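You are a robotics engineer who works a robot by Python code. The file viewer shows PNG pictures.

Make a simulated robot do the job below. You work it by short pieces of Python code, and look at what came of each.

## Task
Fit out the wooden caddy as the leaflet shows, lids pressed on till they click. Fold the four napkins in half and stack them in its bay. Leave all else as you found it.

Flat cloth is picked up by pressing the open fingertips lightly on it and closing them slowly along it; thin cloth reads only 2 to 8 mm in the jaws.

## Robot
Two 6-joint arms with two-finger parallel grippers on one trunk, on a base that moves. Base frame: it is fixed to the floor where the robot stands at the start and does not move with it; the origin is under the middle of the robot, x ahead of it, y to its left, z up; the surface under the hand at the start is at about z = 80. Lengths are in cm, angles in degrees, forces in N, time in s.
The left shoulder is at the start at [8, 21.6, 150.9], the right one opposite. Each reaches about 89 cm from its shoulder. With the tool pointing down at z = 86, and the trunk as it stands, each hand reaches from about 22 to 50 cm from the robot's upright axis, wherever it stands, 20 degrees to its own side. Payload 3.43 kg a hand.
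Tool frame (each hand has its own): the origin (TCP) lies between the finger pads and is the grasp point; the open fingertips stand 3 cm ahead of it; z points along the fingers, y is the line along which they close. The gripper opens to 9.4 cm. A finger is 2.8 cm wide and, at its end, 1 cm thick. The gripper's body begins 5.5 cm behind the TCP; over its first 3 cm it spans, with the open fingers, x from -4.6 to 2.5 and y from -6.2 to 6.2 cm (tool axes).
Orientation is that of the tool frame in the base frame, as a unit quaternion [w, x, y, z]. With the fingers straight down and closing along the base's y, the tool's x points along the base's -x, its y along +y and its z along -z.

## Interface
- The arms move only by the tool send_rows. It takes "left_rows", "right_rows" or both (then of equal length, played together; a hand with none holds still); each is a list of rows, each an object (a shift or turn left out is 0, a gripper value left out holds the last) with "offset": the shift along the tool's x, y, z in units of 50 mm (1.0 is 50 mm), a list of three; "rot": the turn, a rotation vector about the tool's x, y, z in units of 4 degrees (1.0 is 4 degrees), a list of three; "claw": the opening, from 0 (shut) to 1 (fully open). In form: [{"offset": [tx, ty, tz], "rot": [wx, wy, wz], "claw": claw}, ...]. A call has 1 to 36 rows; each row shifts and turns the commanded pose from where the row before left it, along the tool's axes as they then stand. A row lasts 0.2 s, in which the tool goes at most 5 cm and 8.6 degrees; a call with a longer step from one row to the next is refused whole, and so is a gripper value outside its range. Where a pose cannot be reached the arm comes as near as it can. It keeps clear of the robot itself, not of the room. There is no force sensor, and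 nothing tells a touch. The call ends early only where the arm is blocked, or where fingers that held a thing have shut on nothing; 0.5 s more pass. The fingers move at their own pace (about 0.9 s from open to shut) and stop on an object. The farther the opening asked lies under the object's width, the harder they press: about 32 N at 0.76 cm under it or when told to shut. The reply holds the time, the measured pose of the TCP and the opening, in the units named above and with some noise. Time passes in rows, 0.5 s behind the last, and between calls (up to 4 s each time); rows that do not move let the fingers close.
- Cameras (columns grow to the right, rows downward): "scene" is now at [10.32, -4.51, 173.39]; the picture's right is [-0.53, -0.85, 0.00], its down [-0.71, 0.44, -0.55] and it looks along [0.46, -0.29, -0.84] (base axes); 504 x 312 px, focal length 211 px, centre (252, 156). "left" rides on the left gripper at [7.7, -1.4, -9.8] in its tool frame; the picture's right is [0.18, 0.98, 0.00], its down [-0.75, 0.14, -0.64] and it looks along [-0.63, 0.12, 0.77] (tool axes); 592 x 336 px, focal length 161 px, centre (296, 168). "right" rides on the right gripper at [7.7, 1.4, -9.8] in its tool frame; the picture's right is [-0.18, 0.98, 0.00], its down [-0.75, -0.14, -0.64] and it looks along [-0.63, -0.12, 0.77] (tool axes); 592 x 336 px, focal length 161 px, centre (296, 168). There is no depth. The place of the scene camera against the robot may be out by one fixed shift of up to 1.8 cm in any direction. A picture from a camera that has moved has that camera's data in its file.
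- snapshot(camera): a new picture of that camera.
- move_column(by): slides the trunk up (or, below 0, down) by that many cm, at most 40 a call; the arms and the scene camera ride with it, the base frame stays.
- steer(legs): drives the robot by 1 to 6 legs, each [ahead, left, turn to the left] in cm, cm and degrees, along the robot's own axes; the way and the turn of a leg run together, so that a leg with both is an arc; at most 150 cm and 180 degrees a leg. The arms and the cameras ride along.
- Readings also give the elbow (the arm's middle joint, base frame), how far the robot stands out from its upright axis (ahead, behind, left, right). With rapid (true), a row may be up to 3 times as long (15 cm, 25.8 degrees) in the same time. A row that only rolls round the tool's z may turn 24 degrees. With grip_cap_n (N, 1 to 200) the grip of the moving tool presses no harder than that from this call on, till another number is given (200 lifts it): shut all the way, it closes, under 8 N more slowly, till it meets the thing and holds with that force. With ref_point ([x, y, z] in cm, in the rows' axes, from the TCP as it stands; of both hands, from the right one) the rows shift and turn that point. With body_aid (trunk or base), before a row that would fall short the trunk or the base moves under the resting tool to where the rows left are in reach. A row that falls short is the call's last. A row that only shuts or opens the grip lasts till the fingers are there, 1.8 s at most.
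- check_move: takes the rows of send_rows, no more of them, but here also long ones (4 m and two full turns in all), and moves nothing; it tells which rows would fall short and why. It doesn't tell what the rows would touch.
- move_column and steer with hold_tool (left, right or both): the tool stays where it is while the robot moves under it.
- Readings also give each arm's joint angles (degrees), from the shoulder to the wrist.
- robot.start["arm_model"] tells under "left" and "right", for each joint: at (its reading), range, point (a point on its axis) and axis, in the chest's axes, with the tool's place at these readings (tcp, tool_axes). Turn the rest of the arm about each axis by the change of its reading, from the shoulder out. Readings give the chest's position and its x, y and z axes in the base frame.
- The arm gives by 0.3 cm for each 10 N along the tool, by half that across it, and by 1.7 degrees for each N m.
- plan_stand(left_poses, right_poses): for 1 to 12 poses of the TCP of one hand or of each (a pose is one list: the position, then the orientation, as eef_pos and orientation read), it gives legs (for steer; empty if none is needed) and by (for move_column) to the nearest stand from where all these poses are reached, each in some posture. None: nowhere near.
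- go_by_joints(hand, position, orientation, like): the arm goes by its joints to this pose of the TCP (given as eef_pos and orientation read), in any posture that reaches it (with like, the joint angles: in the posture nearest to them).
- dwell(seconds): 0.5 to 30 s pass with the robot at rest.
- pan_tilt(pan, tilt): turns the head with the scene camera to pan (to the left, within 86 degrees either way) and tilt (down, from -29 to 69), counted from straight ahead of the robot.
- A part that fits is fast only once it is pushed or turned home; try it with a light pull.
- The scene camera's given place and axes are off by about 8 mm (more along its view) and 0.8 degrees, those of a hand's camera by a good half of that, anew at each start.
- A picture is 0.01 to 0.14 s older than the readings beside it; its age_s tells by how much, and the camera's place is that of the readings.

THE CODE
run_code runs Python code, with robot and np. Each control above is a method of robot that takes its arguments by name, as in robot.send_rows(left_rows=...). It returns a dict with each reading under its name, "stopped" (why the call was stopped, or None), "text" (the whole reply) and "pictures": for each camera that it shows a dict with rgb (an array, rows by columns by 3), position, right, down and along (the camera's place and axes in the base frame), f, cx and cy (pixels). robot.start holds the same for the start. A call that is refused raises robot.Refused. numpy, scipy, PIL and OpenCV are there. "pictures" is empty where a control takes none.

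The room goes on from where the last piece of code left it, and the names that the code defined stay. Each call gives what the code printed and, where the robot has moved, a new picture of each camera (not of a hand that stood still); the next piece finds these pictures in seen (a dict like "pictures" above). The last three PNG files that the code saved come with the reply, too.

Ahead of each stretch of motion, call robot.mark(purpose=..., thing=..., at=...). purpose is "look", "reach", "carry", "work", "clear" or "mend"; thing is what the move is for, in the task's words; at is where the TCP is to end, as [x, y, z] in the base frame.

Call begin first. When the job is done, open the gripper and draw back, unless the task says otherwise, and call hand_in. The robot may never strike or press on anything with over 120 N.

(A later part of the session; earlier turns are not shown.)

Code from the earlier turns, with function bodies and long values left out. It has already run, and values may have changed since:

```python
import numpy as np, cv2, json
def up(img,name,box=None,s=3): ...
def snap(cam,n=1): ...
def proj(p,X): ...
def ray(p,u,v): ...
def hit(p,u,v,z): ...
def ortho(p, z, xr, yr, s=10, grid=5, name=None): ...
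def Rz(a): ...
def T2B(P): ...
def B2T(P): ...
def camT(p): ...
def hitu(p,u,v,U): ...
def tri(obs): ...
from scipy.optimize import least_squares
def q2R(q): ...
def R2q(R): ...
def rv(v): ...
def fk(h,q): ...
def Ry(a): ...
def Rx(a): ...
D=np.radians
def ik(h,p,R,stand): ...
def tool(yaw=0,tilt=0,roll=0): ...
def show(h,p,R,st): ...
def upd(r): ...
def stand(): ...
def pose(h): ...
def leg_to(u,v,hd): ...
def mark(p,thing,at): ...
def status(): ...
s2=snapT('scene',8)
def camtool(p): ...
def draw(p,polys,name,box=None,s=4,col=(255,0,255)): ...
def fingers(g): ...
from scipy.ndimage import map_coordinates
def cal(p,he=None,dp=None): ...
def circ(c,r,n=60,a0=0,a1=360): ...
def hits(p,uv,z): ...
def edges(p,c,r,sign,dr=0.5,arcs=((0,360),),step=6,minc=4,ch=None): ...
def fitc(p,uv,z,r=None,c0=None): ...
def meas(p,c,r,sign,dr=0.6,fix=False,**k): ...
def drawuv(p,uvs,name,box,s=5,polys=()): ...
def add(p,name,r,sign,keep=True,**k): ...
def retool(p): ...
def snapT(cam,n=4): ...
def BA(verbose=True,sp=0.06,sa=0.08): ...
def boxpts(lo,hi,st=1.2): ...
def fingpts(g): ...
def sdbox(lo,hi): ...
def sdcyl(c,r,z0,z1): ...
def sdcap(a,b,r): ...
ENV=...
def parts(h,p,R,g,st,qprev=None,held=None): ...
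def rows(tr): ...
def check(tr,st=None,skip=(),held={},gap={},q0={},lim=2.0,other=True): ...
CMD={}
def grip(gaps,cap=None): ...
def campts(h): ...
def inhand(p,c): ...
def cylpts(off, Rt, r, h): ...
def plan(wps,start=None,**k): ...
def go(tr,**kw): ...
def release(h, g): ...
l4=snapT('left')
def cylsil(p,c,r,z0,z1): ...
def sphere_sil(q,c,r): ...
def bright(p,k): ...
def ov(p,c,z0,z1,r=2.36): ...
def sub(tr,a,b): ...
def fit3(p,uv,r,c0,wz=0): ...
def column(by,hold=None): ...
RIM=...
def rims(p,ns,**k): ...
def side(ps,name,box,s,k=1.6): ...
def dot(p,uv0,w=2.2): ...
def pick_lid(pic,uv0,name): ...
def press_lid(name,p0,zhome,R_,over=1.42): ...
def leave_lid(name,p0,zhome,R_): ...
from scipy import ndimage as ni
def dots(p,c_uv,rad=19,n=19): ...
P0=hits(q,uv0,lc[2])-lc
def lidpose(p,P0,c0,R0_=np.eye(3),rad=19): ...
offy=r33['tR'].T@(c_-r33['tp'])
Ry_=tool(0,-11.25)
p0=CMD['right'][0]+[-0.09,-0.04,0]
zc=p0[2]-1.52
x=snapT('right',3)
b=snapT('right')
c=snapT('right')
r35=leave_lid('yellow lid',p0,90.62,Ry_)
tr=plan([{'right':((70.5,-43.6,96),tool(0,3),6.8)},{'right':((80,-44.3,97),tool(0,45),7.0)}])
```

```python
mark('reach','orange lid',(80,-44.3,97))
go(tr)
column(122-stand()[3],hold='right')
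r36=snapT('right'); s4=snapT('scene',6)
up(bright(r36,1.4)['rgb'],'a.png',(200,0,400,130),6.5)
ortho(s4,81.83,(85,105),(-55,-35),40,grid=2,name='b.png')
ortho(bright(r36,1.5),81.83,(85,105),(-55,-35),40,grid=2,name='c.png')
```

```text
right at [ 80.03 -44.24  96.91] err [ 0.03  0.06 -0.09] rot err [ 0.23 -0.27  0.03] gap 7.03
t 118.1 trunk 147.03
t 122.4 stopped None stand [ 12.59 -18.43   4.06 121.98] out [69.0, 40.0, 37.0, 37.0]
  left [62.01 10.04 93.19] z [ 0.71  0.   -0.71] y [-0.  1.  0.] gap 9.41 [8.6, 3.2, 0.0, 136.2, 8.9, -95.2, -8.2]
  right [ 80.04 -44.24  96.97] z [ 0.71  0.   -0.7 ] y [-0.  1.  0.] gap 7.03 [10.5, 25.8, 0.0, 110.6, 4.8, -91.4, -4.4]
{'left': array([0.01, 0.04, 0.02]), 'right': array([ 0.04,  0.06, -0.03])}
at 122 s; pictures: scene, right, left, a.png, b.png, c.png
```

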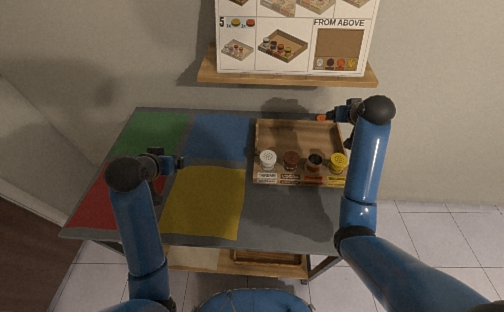

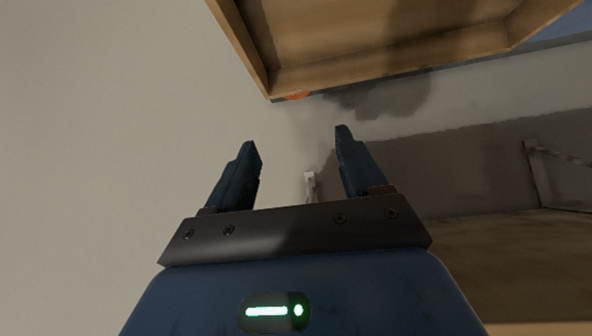

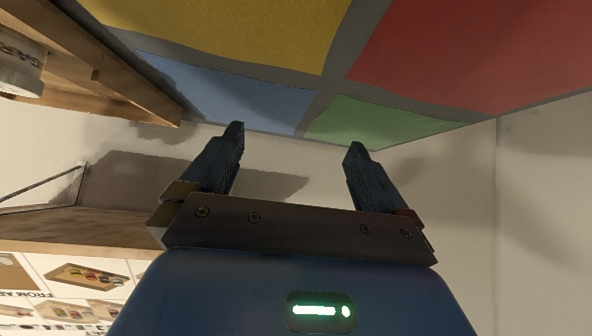

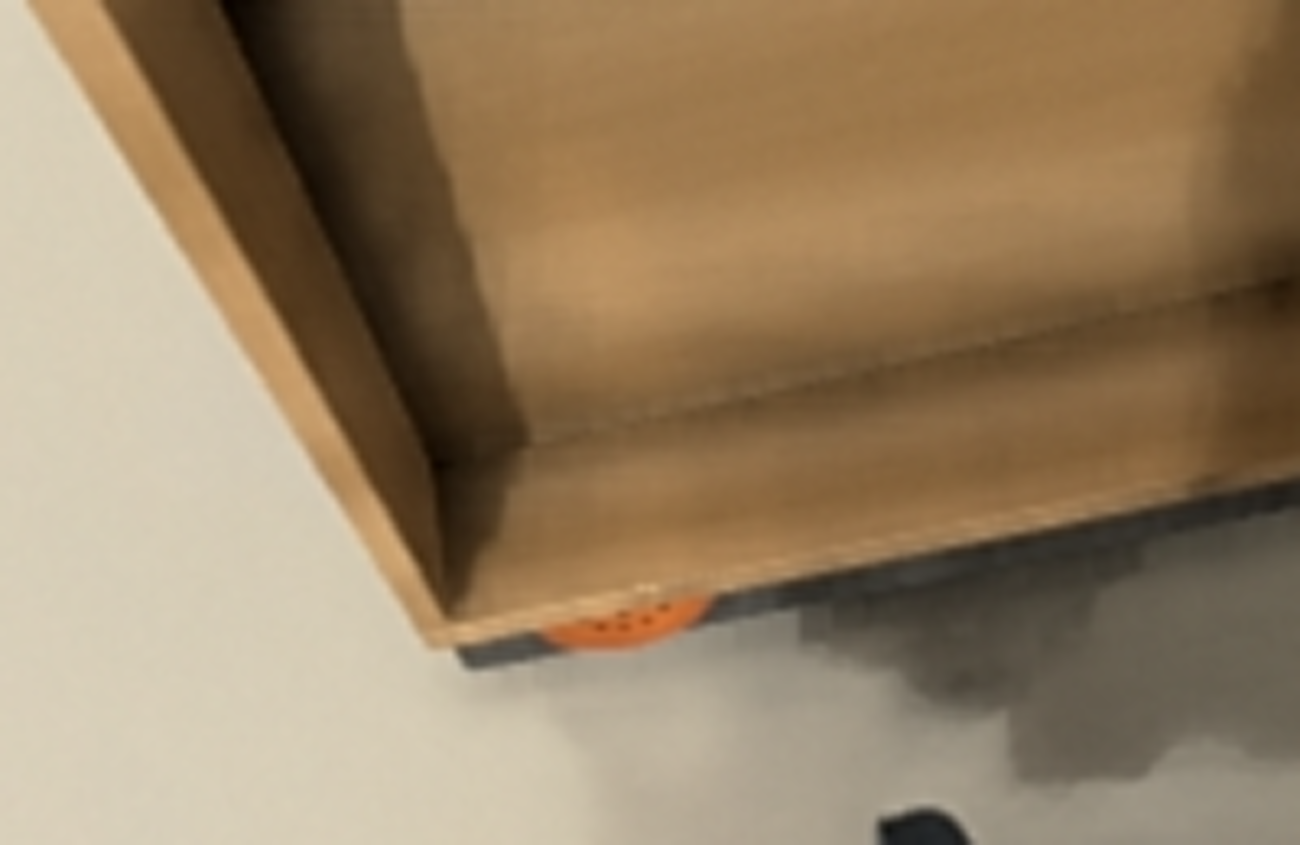

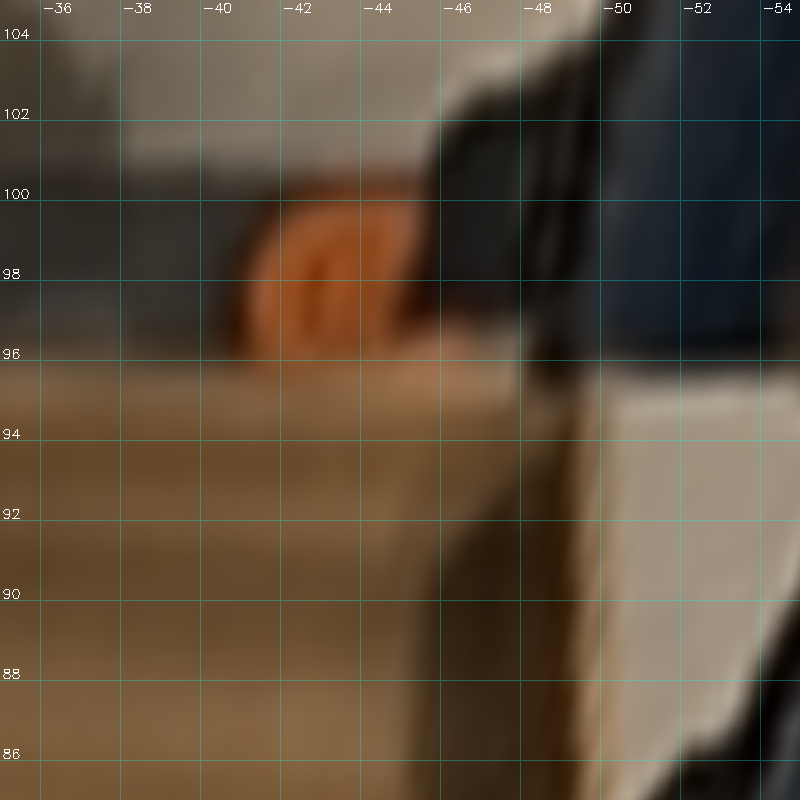

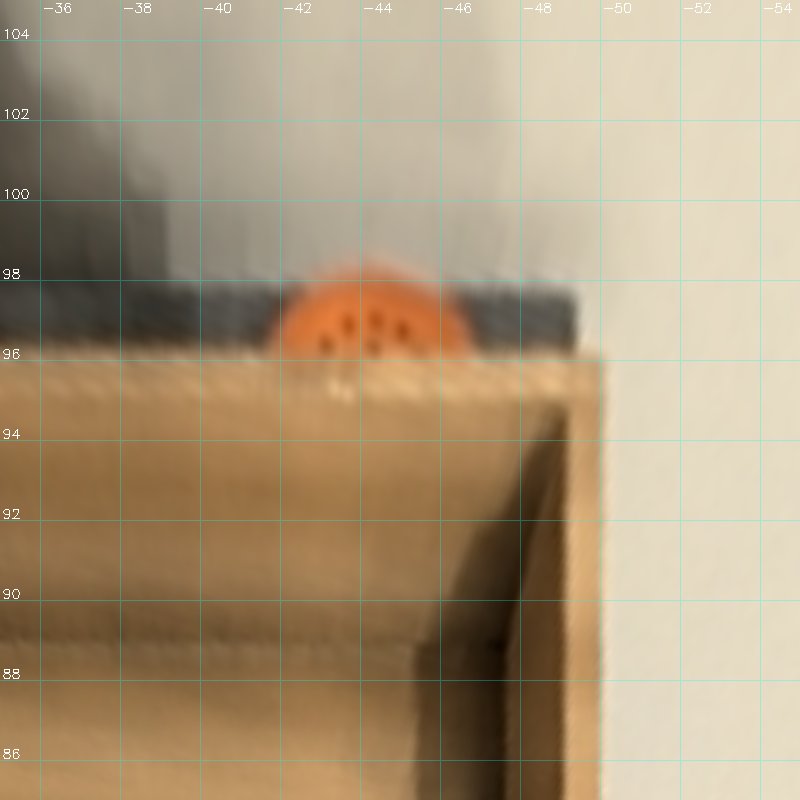

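```python
ol=np.array([95.7,-44.3,81.83]); ENV['ol']=sdcyl(ol,2.73,80,81.85); ENV['wall']=sdbox((100.7,-200,0),(150,200,250))
Ro_=tool(0,35); pg=np.array([ol[0]-0.85,ol[1]-0.05,83.72])
wpsA=[{'right':((88.5,-44.35,91),tool(0,48),7.0)},{'right':((93.3,-44.35,88),tool(0,44)),'v':2.2},{'right':(pg+[-0.1,0,1.9],Ro_),'v':1.5,'w':4}]
trA=plan(wpsA); check(trA,lim=3)
trB=plan([{'right':(pg,Ro_),'v':1}],start={'right':trA['right'][-1]}); check(trB,lim=3,q0={'right':[9,52,0,43,3,-60,-6]})
offo=Ro_.T@(ol-pg); offo[1]=0; held=cylpts(offo,Ro_,2.73,1.6)
tgo=np.array([68.13,-35.83,88.65+1.6+1.6])-Ro_@offo; print(tgo)
wpsC=[{'right':(pg+[0,0,1.8],Ro_),'v':1.5},{'right':((94,-44.2,89.3),tool(0,48)),'v':1.8,'w':5},{'right':((88,-43,91),tool(0,52)),'v':2.5},{'right':((78,-39.5,94.5),tool(0,48))},{'right':(tgo+[2.5,-0.7,0.9],tool(0,38))},{'right':(tgo,Ro_),'v':1.5}]
trC=plan(wpsC,start={'right':(pg,Ro_)}); check(trC,lim=3,held={'right':held},gap={'right':5.4},skip=('ol','table'),q0={'right':[9,52,0,43,3,-60,-6]})
check({'right':[(tgo-[0,0,2.9],Ro_,6.3)]*2},lim=2)
```

```text
right rows 10 min margin 23 at 0 [ 11.  26.   0. 111.   5. -92.  -4.] max d 64.2 max jump 7 end q [  9.  48.   0.  53.   3. -66.  -5.]
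  arms apart 31.1 (0, 'upper', 'upper')
  close: ['r finger-ol 0.9@10', 'r fore-shelf 1.0@7', 'r wrist-shelf 1.4@7', 'r fore-strutR 1.7@10', 'r finger-wallB 1.9@5', 'r finger-wallR 1.9@5', 'r wrist-strutR 2.1@10', 'r finger-table 2.2@10', 'r body-shelf 2.8@2', 'r cam-sesame_lid 2.9@4', 'r fore-leaflet 2.9@8']
right rows 4 min margin 47 at 4 [  9.  48.   0.  49.   3. -62.  -5.] max d 64.9 max jump 1 end q [  9.  48.   0.  49.   3. -62.  -5.]
  arms apart 31.1 (0, 'upper', 'upper')
  close: ['r finger-table 0.3@4', 'r finger-ol 0.7@4', 'r finger-wallB 1.1@4', 'r finger-wallR 1.1@4', 'r fore-shelf 1.4@0', 'r body-wallR 1.5@4', 'r body-wallB 1.5@4', 'r fore-strutR 1.7@0', 'r wrist-shelf 1.8@0', 'r wrist-strutR 2.1@0']
[ 67.28 -35.83  93.74]
right rows 16 min margin 7 at 16 [  -2.   13.    0.  130.   -4. -108.    4.] max d 64.9 max jump 8 end q [  -2.   13.    0.  130.   -4. -108.    4.]
  arms apart 31.1 (0, 'upper', 'upper')
  close: ['r fore-shelf 0.9@4', 'r held-wallB 1.0@6', 'r finger-wallB 1.1@0', 'r finger-wallR 1.2@0', 'r wrist-shelf 1.3@4', 'r cam-sesame_lid 1.4@8', 'r body-wallR 1.5@0', 'r body-wallB 1.5@0', 'r held-cinn 1.7@16', 'r finger-cinn 2.0@16', 'r cam-sesame 2.0@8', 'r finger-sesame_lid 2.0@16', 'r finger-cocoa_lid 2.1@16', 'r held-wallR 2.1@6', 'r fore-strutR 2.2@2', 'r held-wall 2.3@0', 'r held-bayfloor 2.4@0', 'r finger-sesame 2.5@16', 'r wrist-strutR 2.6@2', 'r held-sesame_lid 2.6@15', 'r finger-cocoa 2.6@16', 'r held-cocoa_lid 2.7@16', 'r fore-leaflet 2.9@3']
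right rows 1 min margin 13 at 0 [  -2.    9.    0.  128.   -4. -102.    4.] max d 36.6 max jump 0 end q [  -2.    9.    0.  128.   -4. -102.    4.]
  arms apart 31.1 (0, 'upper', 'upper')
  close: ['r finger-sesame_lid 0.7@0', 'r finger-cinn 0.7@0', 'r finger-cocoa_lid 0.8@0', 'r finger-sesame 1.1@0', 'r finger-cocoa 1.2@0']
at 122 s; pictures: none, as the robot has not moved
```

```python
mark('reach','orange lid',pg)
go(trA)
r37=snapT('right')
draw(bright(r37,1.6),[circ(ol,2.7),[ol]],'a.png',(220,80,380,200),8)
```

```text
right at [ 94.89 -44.26  85.57] err [ 0.14  0.09 -0.05] rot err [ 0.17 -0.05  0.05] gap 7.03
t 124.8 trunk 121.98
at 125 s; pictures: scene, right, a.png
```

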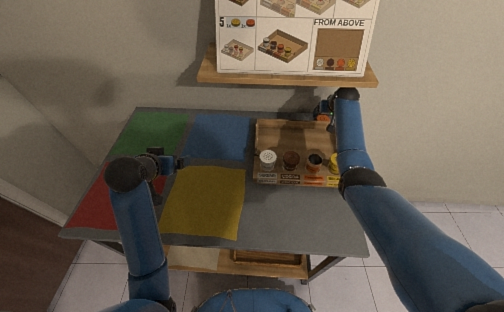

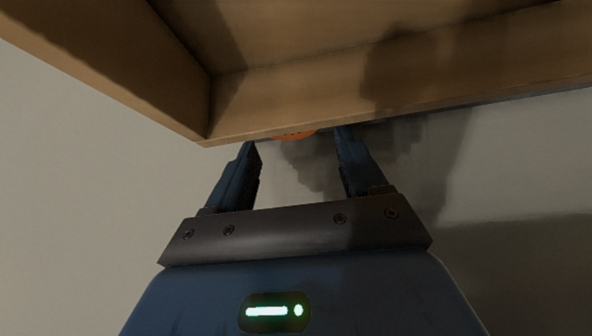

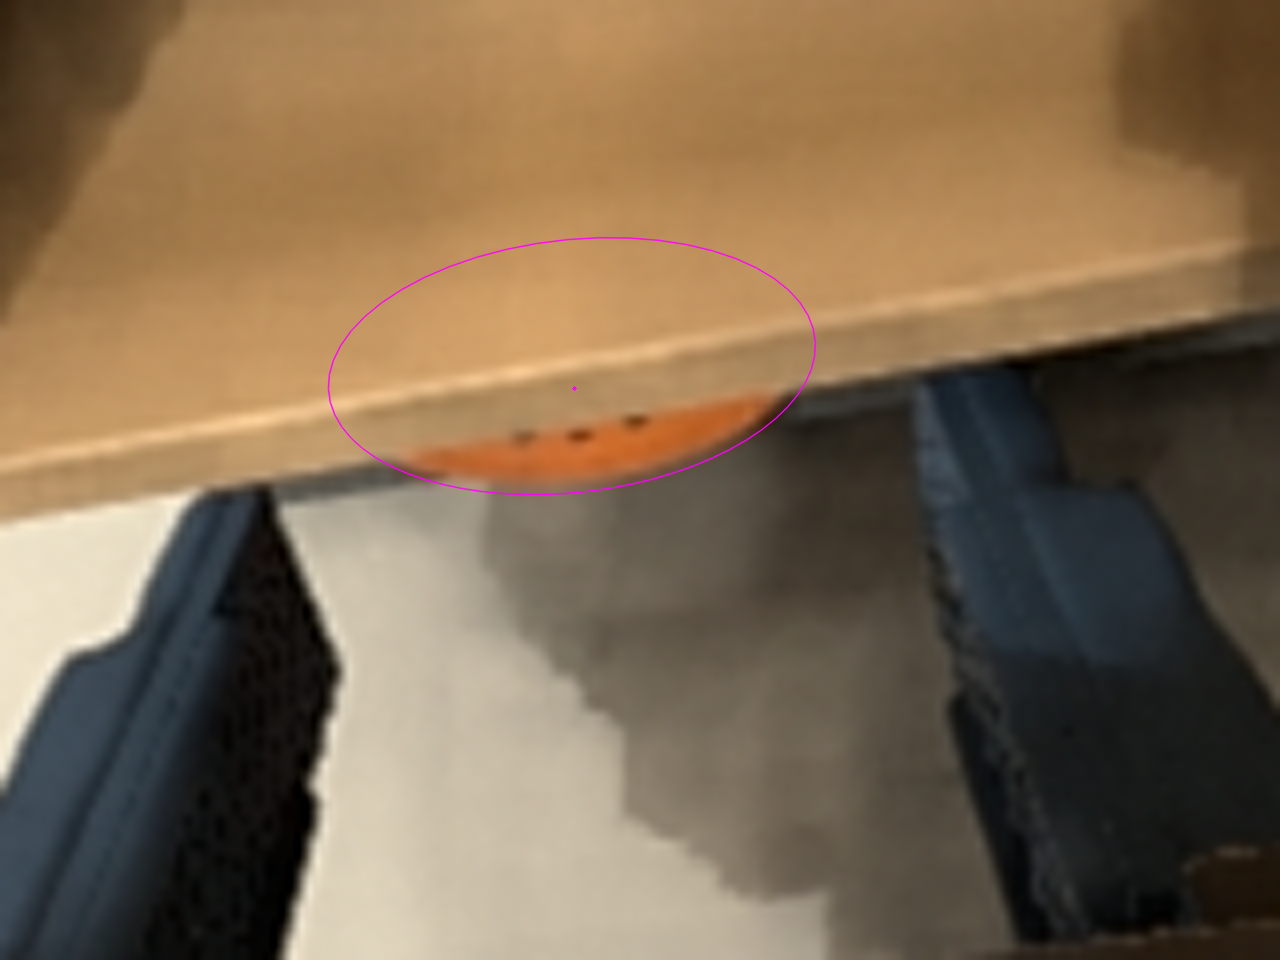

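```python
pg=np.array([94.58,-44.44,83.66])
go(plan([{'right':(pg,Ro_),'v':1}]))
grip({'right':0},cap=28)
```

```text
right at [ 94.67 -44.41  83.65] err [ 0.09  0.03 -0.01] rot err [ 0.18 -0.16  0.05] gap 7.03
t 126.1 trunk 121.98
right gap 5.35 [ 94.67 -44.42  83.64] None
at 127 s; pictures: scene, right
```

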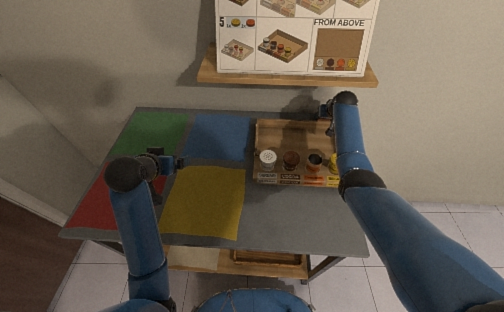

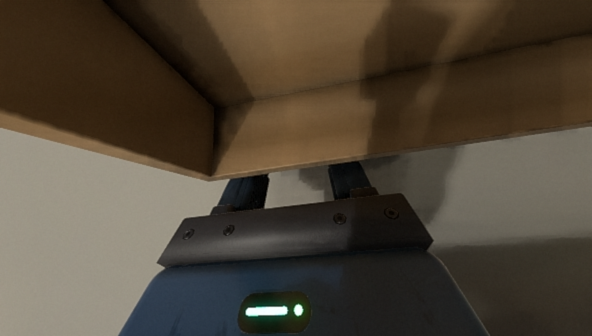

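```python
ENV.pop('ol')
tgo=np.array([68.0,-35.85,88.65+1.6+1.6])-Ro_@offo
wpsC=[{'right':(pg+[0,0,1.8],Ro_),'v':1.5},{'right':((93.8,-44.2,89.5),tool(0,50)),'v':1.8,'w':5},{'right':((88,-43,91.4),tool(0,53)),'v':2.5},{'right':((78,-39.5,95),tool(0,48))},{'right':(tgo+[2.5,-0.7,0.9],tool(0,38))},{'right':(tgo,Ro_),'v':1.5}]
trC=plan(wpsC); check(trC,lim=1.8,held={'right':held},gap={'right':5.4},skip=('table',))
mark('carry','orange lid',tgo-[0,0,2.9])
go(trC)
r38=snapT('right',6)
lc=r38['tp']+r38['tR']@offo
draw(bright(r38,1.6),[circ(lc,2.7),circ(lc-[0,0,1.6],2.7),[lc],circ(RIM['h3'],2.36)],'a.png',(220,60,380,180),8)
```

```text
right rows 16 min margin 7 at 16 [  -2.   12.    0.  130.   -4. -108.    4.] max d 64.7 max jump 8 end q [  -2.   12.    0.  130.   -4. -108.    4.]
  arms apart 31.1 (0, 'upper', 'upper')
  close: ['r finger-wallB 0.9@0', 'r finger-wallR 0.9@0', 'r held-wallB 1.1@6', 'r fore-shelf 1.2@4', 'r body-wallR 1.5@0', 'r body-wallB 1.5@0', 'r wrist-shelf 1.6@4', 'r cam-sesame_lid 1.6@8', 'r held-cinn 1.7@16']
right at [ 67.21 -35.68  93.66] err [ 0.06  0.17 -0.08] rot err [-0.09 -0.09 -0.27] gap 5.35
t 130.6 trunk 121.98
at 131 s; pictures: scene, right, a.png
```

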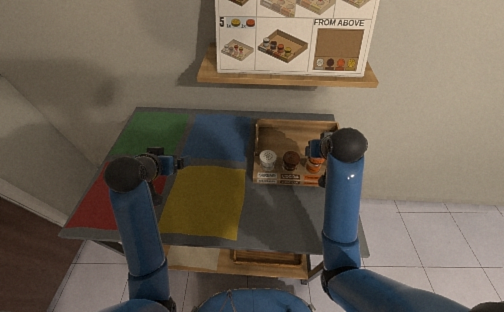

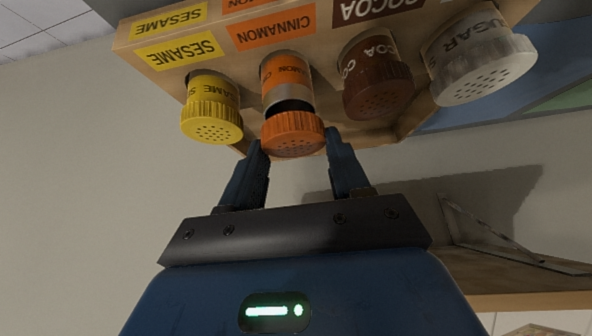

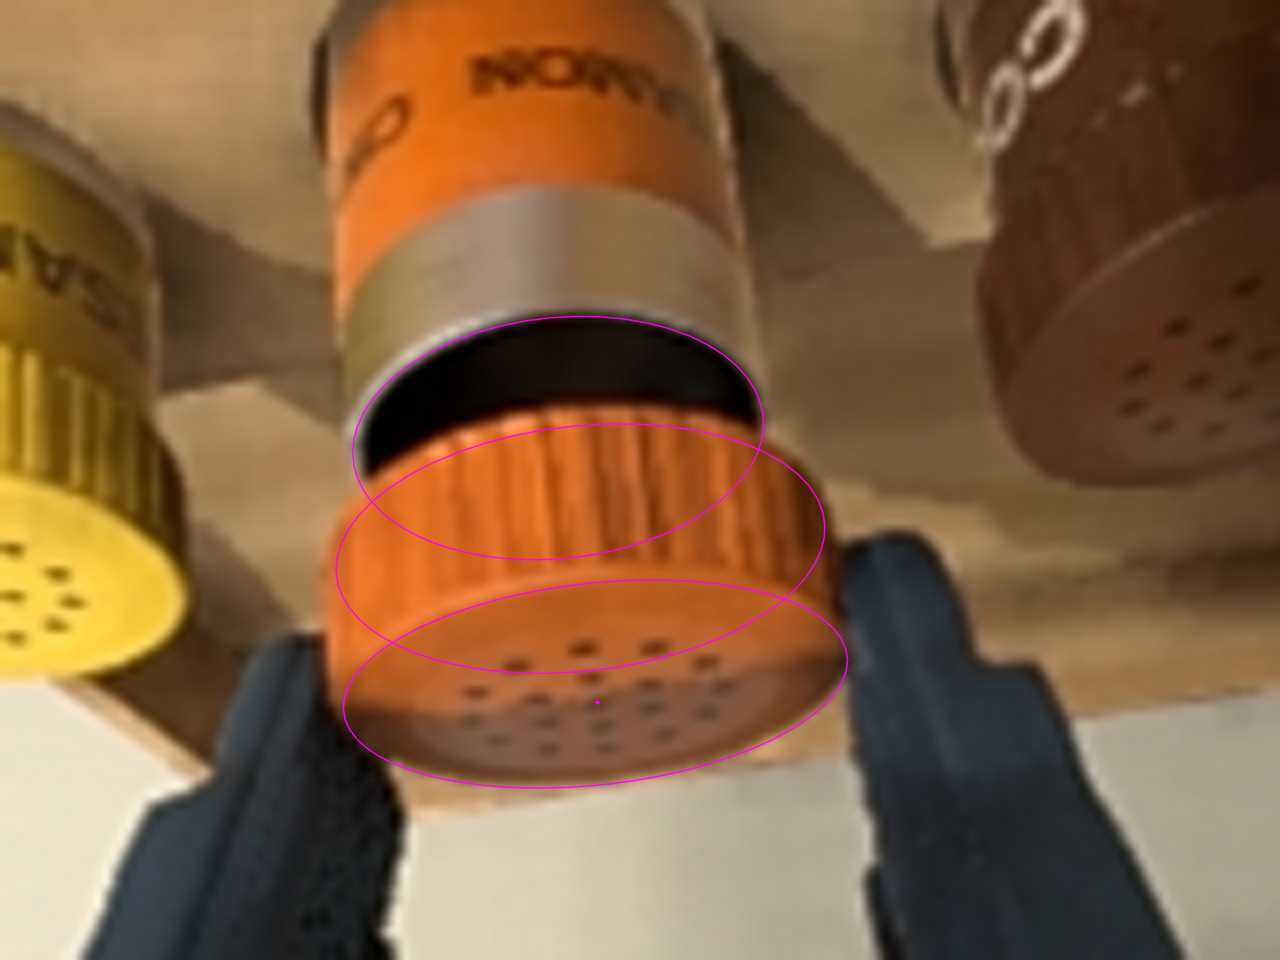

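```python
from scipy.optimize import minimize
PAT=P0.copy(); rr=np.hypot(PAT[:,0],PAT[:,1]); an=np.degrees(np.arctan2(PAT[:,1],PAT[:,0])); print(np.sort(an[(rr>.5)&(rr<1)]%60),np.sort(an[rr>1]%30))
def lidfit(p,c0,free_tilt=True,rng=0.3):
    q=cal(p); g=np.log(p['f32'].sum(2)+5); L=ni.gaussian_filter(g,2.0)-ni.gaussian_filter(g,0.6)
    def sc(x):
        w=proj(q,x[:3]+PAT@(rv([x[4],x[5],0])@Rz(x[3])).T); return -map_coordinates(L,[w[:,1]-.5,w[:,0]-.5],order=3,prefilter=False).sum()
    best=min(((sc(np.array([c0[0]+a,c0[1]+b,c0[2],D(s),0,0])),a,b,s) for a in np.arange(-rng*2,rng*2+.01,.12) for b in np.arange(-rng,rng+.01,.1) for s in range(0,60,4)))
    x=np.array([c0[0]+best[1],c0[1]+best[2],c0[2],D(best[3]),0,0])
    w=proj(q,x[:3]+PAT@Rz(x[3]).T); uv=[]
    Lc=ni.spline_filter(L)
    for k in w:
        s=minimize(lambda t:-map_coordinates(Lc,[[t[1]-.5],[t[0]-.5]],order=3,prefilter=False)[0],k,method='Nelder-Mead',options={'xatol':.01,'initial_simplex':[k,k+[.4,0],k+[0,.4]]}); uv.append(s.x)
    uv=np.array(uv)
    def res(x): return np.append((proj(q,x[:3]+PAT@(rv([x[4],x[5],0])@Rz(x[3])).T)-uv).ravel(),x[4:]*(0 if free_tilt else 100))
    s=least_squares(res,x,loss='soft_l1',f_scale=0.15); sd=np.sqrt(np.diag(np.linalg.inv(s.jac.T@s.jac)))*np.std(s.fun)
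    print('  lid',s.x[:3],'tilt',np.degrees(s.x[4:]),'sd',sd[:3],np.degrees(sd[4:]),'res %.2f'%np.std(s.fun)); return s.x,uv
print('orange'); xo,uvo=lidfit(r38,lc); xo2,_=lidfit(r38,lc,False)
print('yellow'); xy,uvy=lidfit(r38,[68.3,-43.5,88.9],False)
print('brown'); xb,uvb=lidfit(r38,[68.4,-28.05,88.9],False)
print('top view'); lidfit(r35,[68.3,-43.5,88.9],False); lidfit(r35,[68.4,-28.05,88.9],False); rims(r35,('h3',))
uv=edges(r38,[68.0,-35.82,88.62],2.26,1,0.4,arcs=((95,270),),step=3); print('rim',fitc(r38,uv,88.62,2.26,RIM['h3']),fit3(r38,uv,2.26,RIM['h3']))
drawuv(dict(r38,rgb=bright(r38,1.6)['rgb']),[uv,uvo,uvy,uvb],'a.png',(170,60,420,170),5.4)
```

```text
[57.29 57.59 57.61 57.63 58.12 58.9 ] [27.57 27.64 27.79 27.8  27.8  27.95 28.03 28.03 28.05 28.16 28.21 28.34]
orange
  lid [ 67.94 -35.67  91.86] tilt [-0.17  0.07] sd [0.05 0.01 0.02] [0.25 0.21] res 0.12
  lid [ 67.94 -35.67  91.86] tilt [-0.01  0.01] sd [0.05 0.01 0.02] [0.07 0.07] res 0.12
yellow
  lid [ 68.2  -43.51  88.91] tilt [-0.   -0.01] sd [0.03 0.02 0.02] [0.05 0.05] res 0.08
brown
  lid [ 68.31 -28.02  88.92] tilt [-0.    0.01] sd [0.05 0.02 0.03] [0.07 0.07] res 0.13
top view
  lid [ 68.3  -43.56  88.97] tilt [0. 0.] sd [0.01 0.   0.04] [0.06 0.06] res 0.10
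  lid [ 68.43 -28.03  88.99] tilt [ 0.01 -0.01] sd [0.01 0.03 0.03] [0.05 0.05] res 0.09
h3 [ 68.17 -35.8   88.65] [ 0.02 -0.    0.  ] e 0.017 [ 68.17 -35.8   88.65]
rim (array([ 68.05, -35.75,  88.62]), 2.26, np.float64(0.010321217908733527)) (array([ 67.92, -35.73,  88.73]), array([0.04, 0.01, 0.03]), np.float64(0.07717227186727971))
at 131 s; pictures: a.png
```

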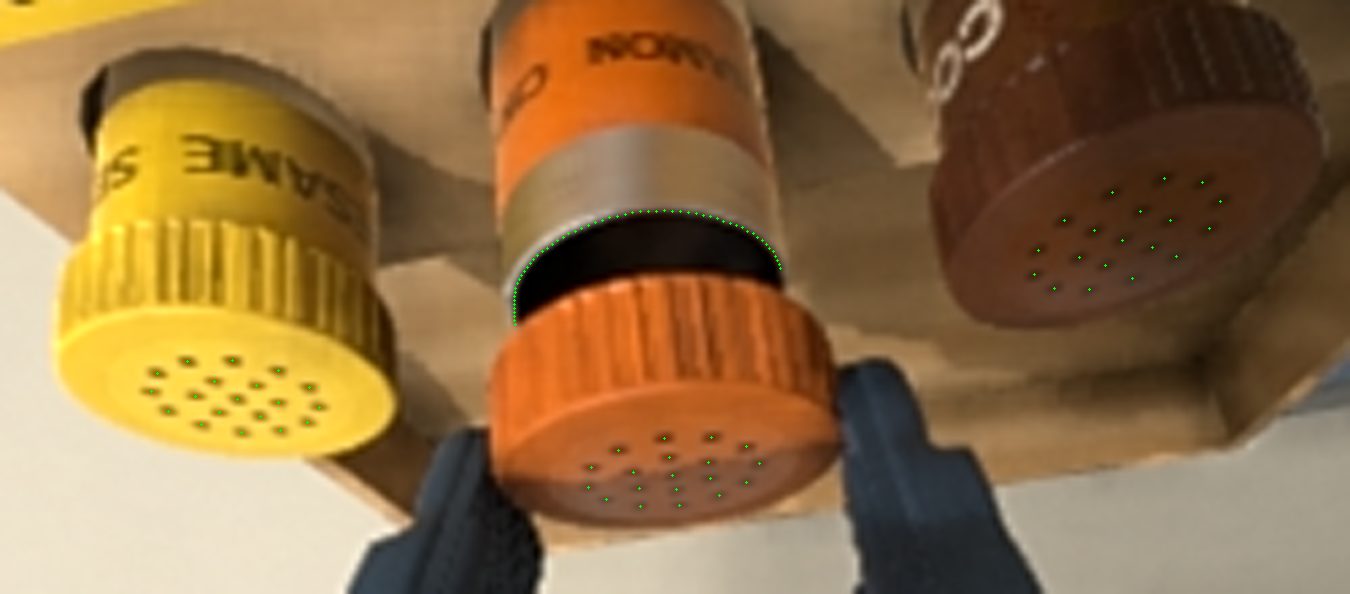

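```python
offo=r38['tR'].T@(xo2[:3]-r38['tp']); print(offo)
p0=CMD['right'][0]+[0.1,-0.08,0]; zc=p0[2]-(91.86-1.6-88.6)
mark('work','orange lid',(p0[0],p0[1],zc-1.3))
go(plan([{'right':((p0[0],p0[1],zc+0.35),Ro_),'v':0.8}],T=1))
x=snapT('right',6); print(x['tp']+x['tR']@offo); xo,_=lidfit(x,x['tp']+x['tR']@offo,False,0.1); xy,_=lidfit(x,[68.2,-43.5,88.9],False,0.2); xb,_=lidfit(x,[68.3,-28.02,88.9],False,0.2)
uv=edges(x,[68.05,-35.76,88.6],2.26,1,0.3,arcs=((140,220),),step=3); print('rim',fitc(x,uv,88.6,2.26,RIM['h3']))
drawuv(dict(x,rgb=bright(x,1.6)['rgb']),[uv],'a.png',(170,60,420,170),5.4)
```

```text
[0.45 0.01 1.92]
right at [ 67.39 -35.87  92.3 ] err [ 0.14  0.06 -0.13] rot err [-0.09 -0.09 -0.27] gap 5.35
t 131.4 trunk 121.98
[ 68.12 -35.88  90.49]
  lid [ 68.11 -35.88  90.49] tilt [-0.01  0.01] sd [0.05 0.01 0.02] [0.07 0.07] res 0.13
  lid [ 68.23 -43.59  88.84] tilt [0.01 0.  ] sd [0.03 0.02 0.02] [0.05 0.05] res 0.08
  lid [ 68.24 -28.15  88.9 ] tilt [-0.02  0.04] sd [0.06 0.03 0.03] [0.11 0.12] res 0.19
rim (array([ 68.1 , -35.81,  88.6 ]), 2.26, np.float64(0.051490013822941716))
at 131 s; pictures: scene, right, a.png
```

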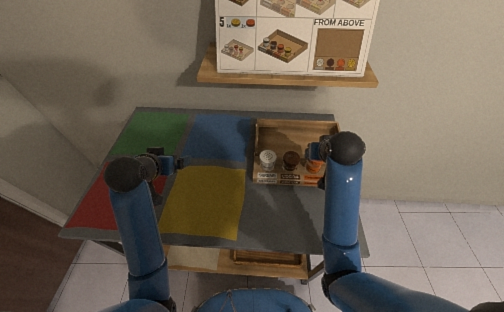

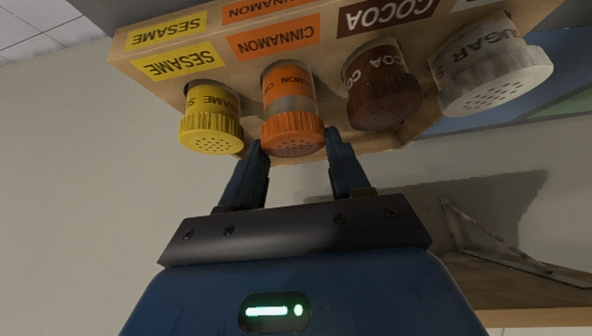

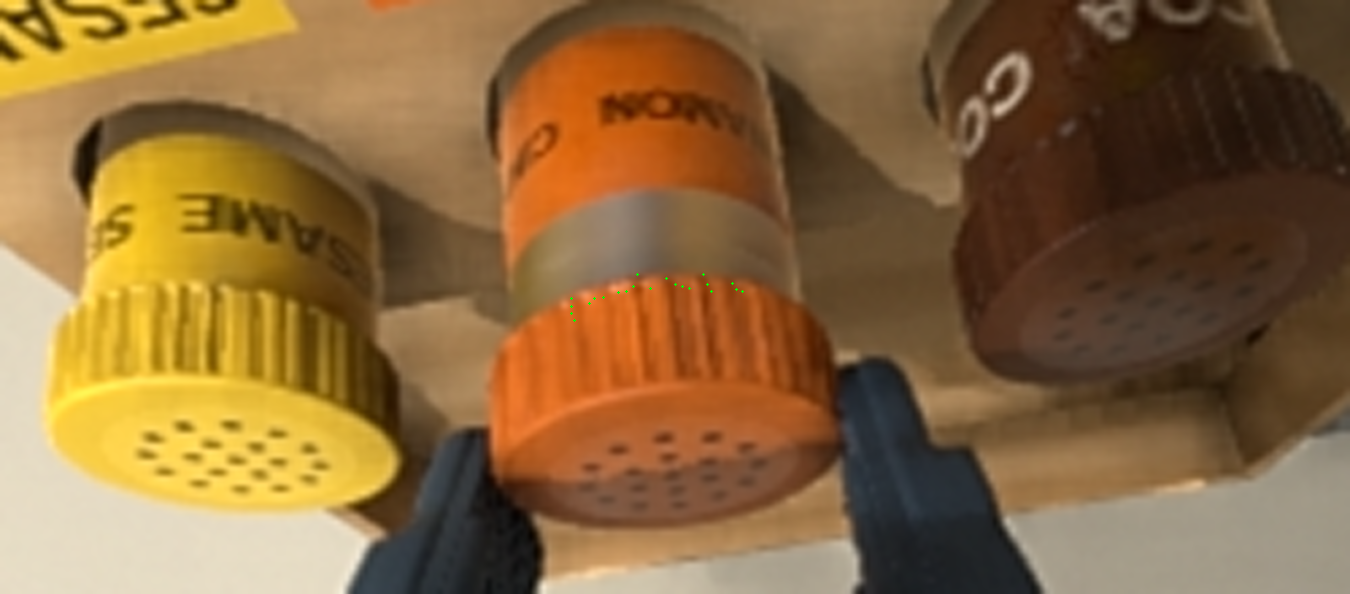

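```python
p0=p0+[-0.04,0.01,0]
go(plan([{'right':((p0[0],p0[1],zc-0.45),Ro_),'v':0.4}],T=1))
e=pose('right')[0][2]-CMD['right'][0][2]
if e<0.0:
    zh=90.49-88.88; zhome=92.3-zh; print('home',zhome)
    go(plan([{'right':((p0[0],p0[1],zhome+0.2),Ro_),'n':1.5},{'right':((p0[0],p0[1],zhome-0.9),Ro_),'n':4}],T=1))
    b=snapT('right',6); xo,_=lidfit(b,b['tp']+b['tR']@offo,True,0.15); xy,_=lidfit(b,[68.2,-43.55,88.9],False,0.25)
    up(bright(b,1.6)['rgb'],'a.png',(170,60,420,170),5.4)
```

```text
right at [ 67.26 -35.79  91.46] err [ 0.05  0.13 -0.17] rot err [-0.09 -0.09 -0.27] gap 5.35
t 132.5 trunk 121.98
home 90.69
right at [ 67.28 -35.76  90.7 ] err [0.07 0.16 0.91] rot err [-0.07 -1.18 -0.2 ] gap 5.35
t 134.1 trunk 122.01
  lid [ 67.93 -35.74  88.95] tilt [-0.21 -0.31] sd [0.05 0.01 0.02] [0.25 0.25] res 0.13
  lid [ 68.19 -43.53  88.92] tilt [ 0.02 -0.01] sd [0.05 0.04 0.02] [0.07 0.07] res 0.13
at 134 s; pictures: scene, right, a.png
```

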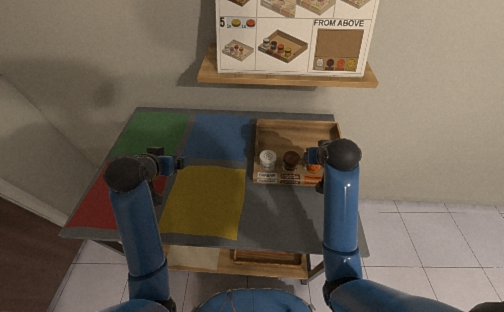

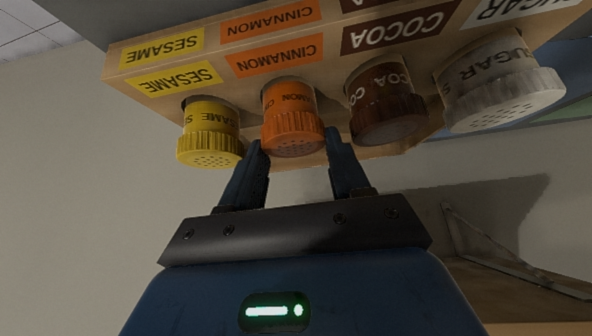

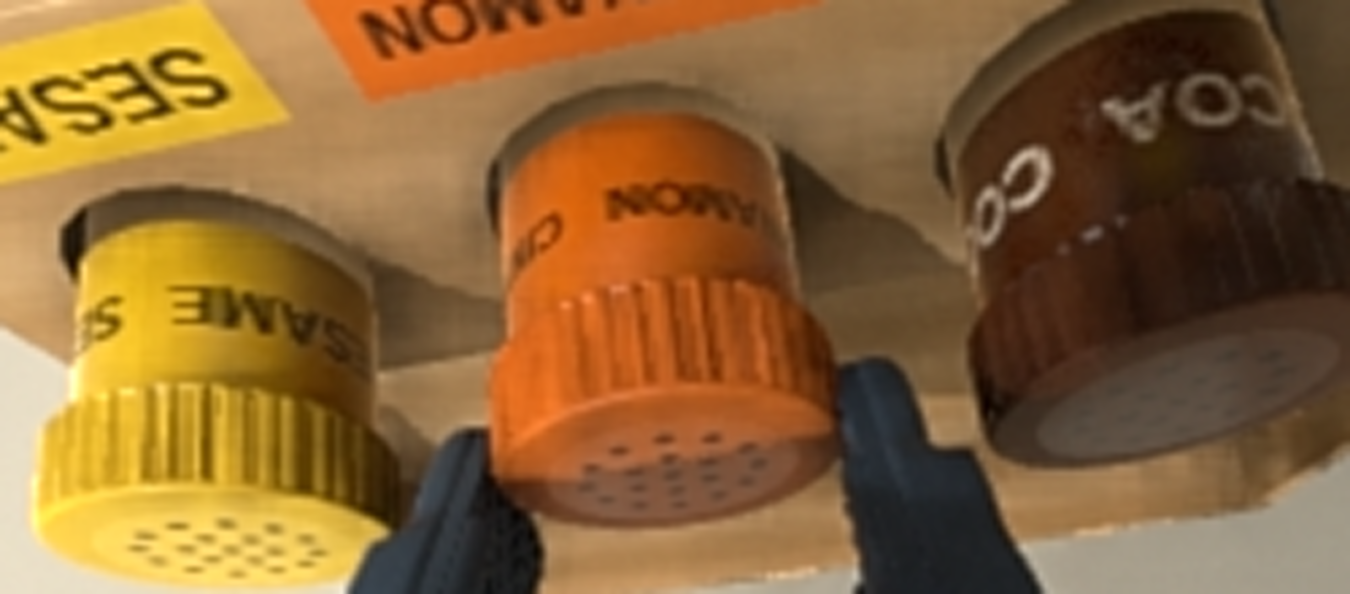

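```python
go(plan([{'right':((p0[0],p0[1],zhome-1.15),Ro_),'n':1},{'right':((p0[0],p0[1],zhome-1.15),Ro_),'n':1.5},{'right':((p0[0],p0[1],zhome+0.9),Ro_),'n':3}],T=1))
c=snapT('right',6)
side([b,c],'a.png',(250,65,340,165),7.5,1.6)
```

```text
right at [ 67.36 -35.8   91.45] err [ 0.15  0.12 -0.14] rot err [-0.09 -0.09 -0.27] gap 5.35
t 135.8 trunk 121.97
at 136 s; pictures: scene, right, a.png
```

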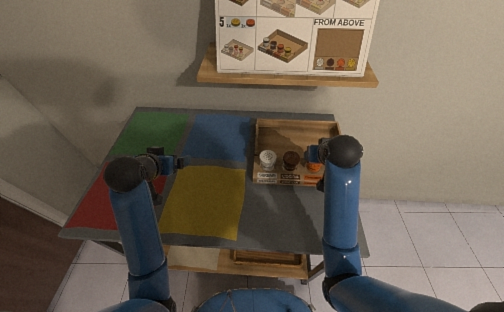

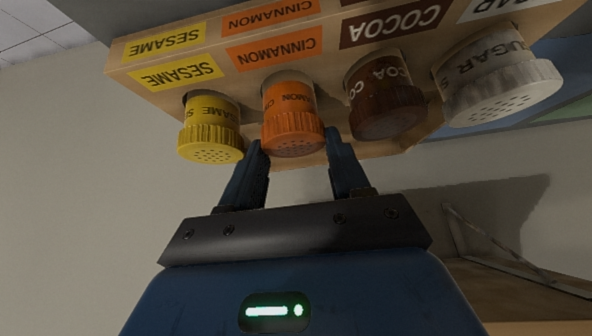

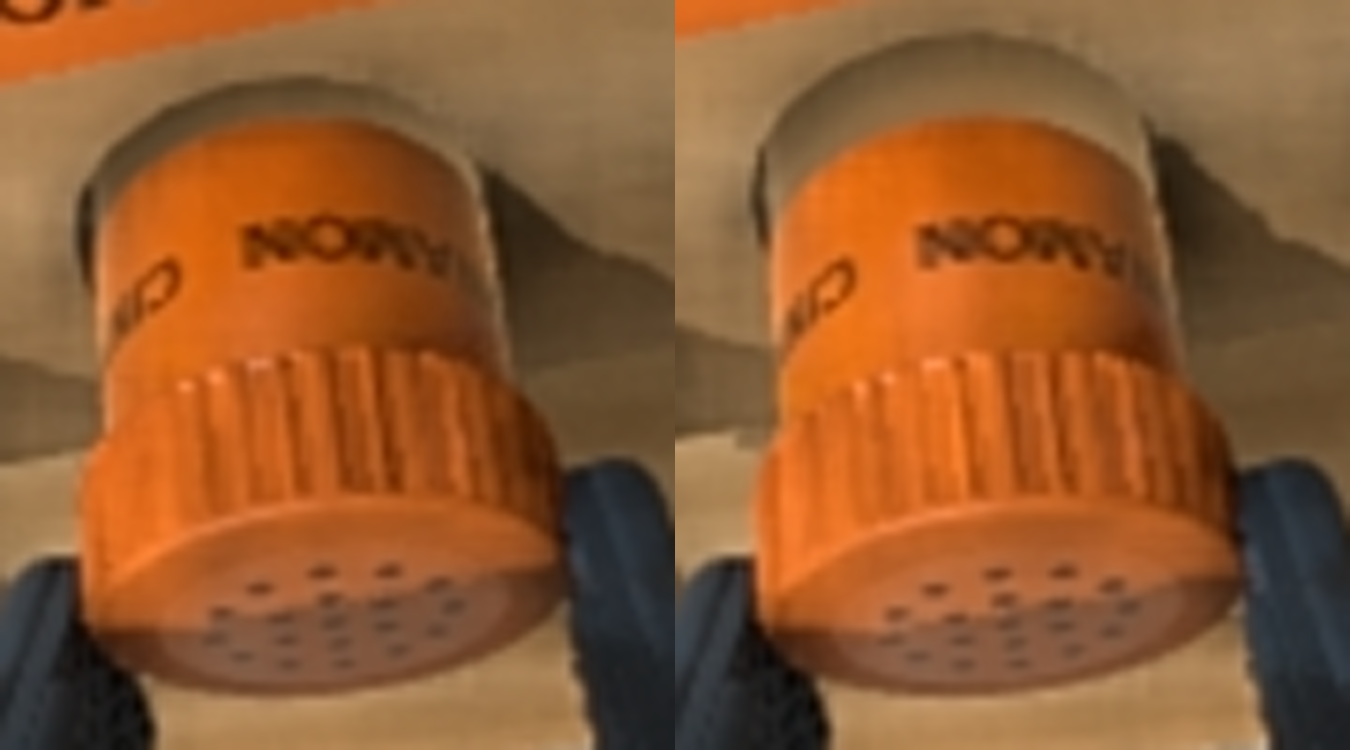

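```python
r39=leave_lid('orange lid',p0,zhome+0.1,Ro_)
ENV['cinn_lid']=sdcyl([68.15,-35.8],2.73,87.3,88.95)
for n,c in(('cinn',(68.1,-35.8)),('sesame',(68.2,-43.5)),('cocoa',(68.3,-28.05)),('sugar',(68.3,-20.3))): print(n); lidfit(r39,[*c,88.9],True,0.25)
s5=snapT('scene',8)
ortho(s2,80.3,(38,105),(-20,47),18,name='a.png')
ortho(s5,80.3,(38,105),(-52,47),13,name='b.png')
ortho(cal(l4),80.3,(60,105),(-20,47),18,name='c.png')
```

```text
right at [ 67.29 -35.8   90.73] err [0.08 0.12 0.  ] rot err [-0.12 -0.6  -0.32] gap 5.35
t 136.7 trunk 121.99
right at [ 67.34 -35.79  93.72] err [ 0.13  0.13 -0.16] rot err [-0.1   0.02 -0.28] gap 6.33
t 138.7 trunk 121.98
cinn
  lid [ 68.01 -35.83  88.96] tilt [ 0.03 -0.07] sd [0.02 0.   0.02] [0.15 0.15] res 0.07
sesame
  lid [ 68.19 -43.54  88.98] tilt [ 0.15 -0.01] sd [0.02 0.02 0.01] [0.13 0.13] res 0.06
cocoa
  lid [ 68.27 -28.05  89.  ] tilt [0.47 0.22] sd [0.05 0.02 0.03] [0.26 0.3 ] res 0.13
sugar
  lid [ 68.27 -20.21  88.99] tilt [-0.07 -0.35] sd [0.04 0.05 0.03] [0.32 0.32] res 0.18
at 139 s; pictures: scene, right, a.png, b.png, c.png
```

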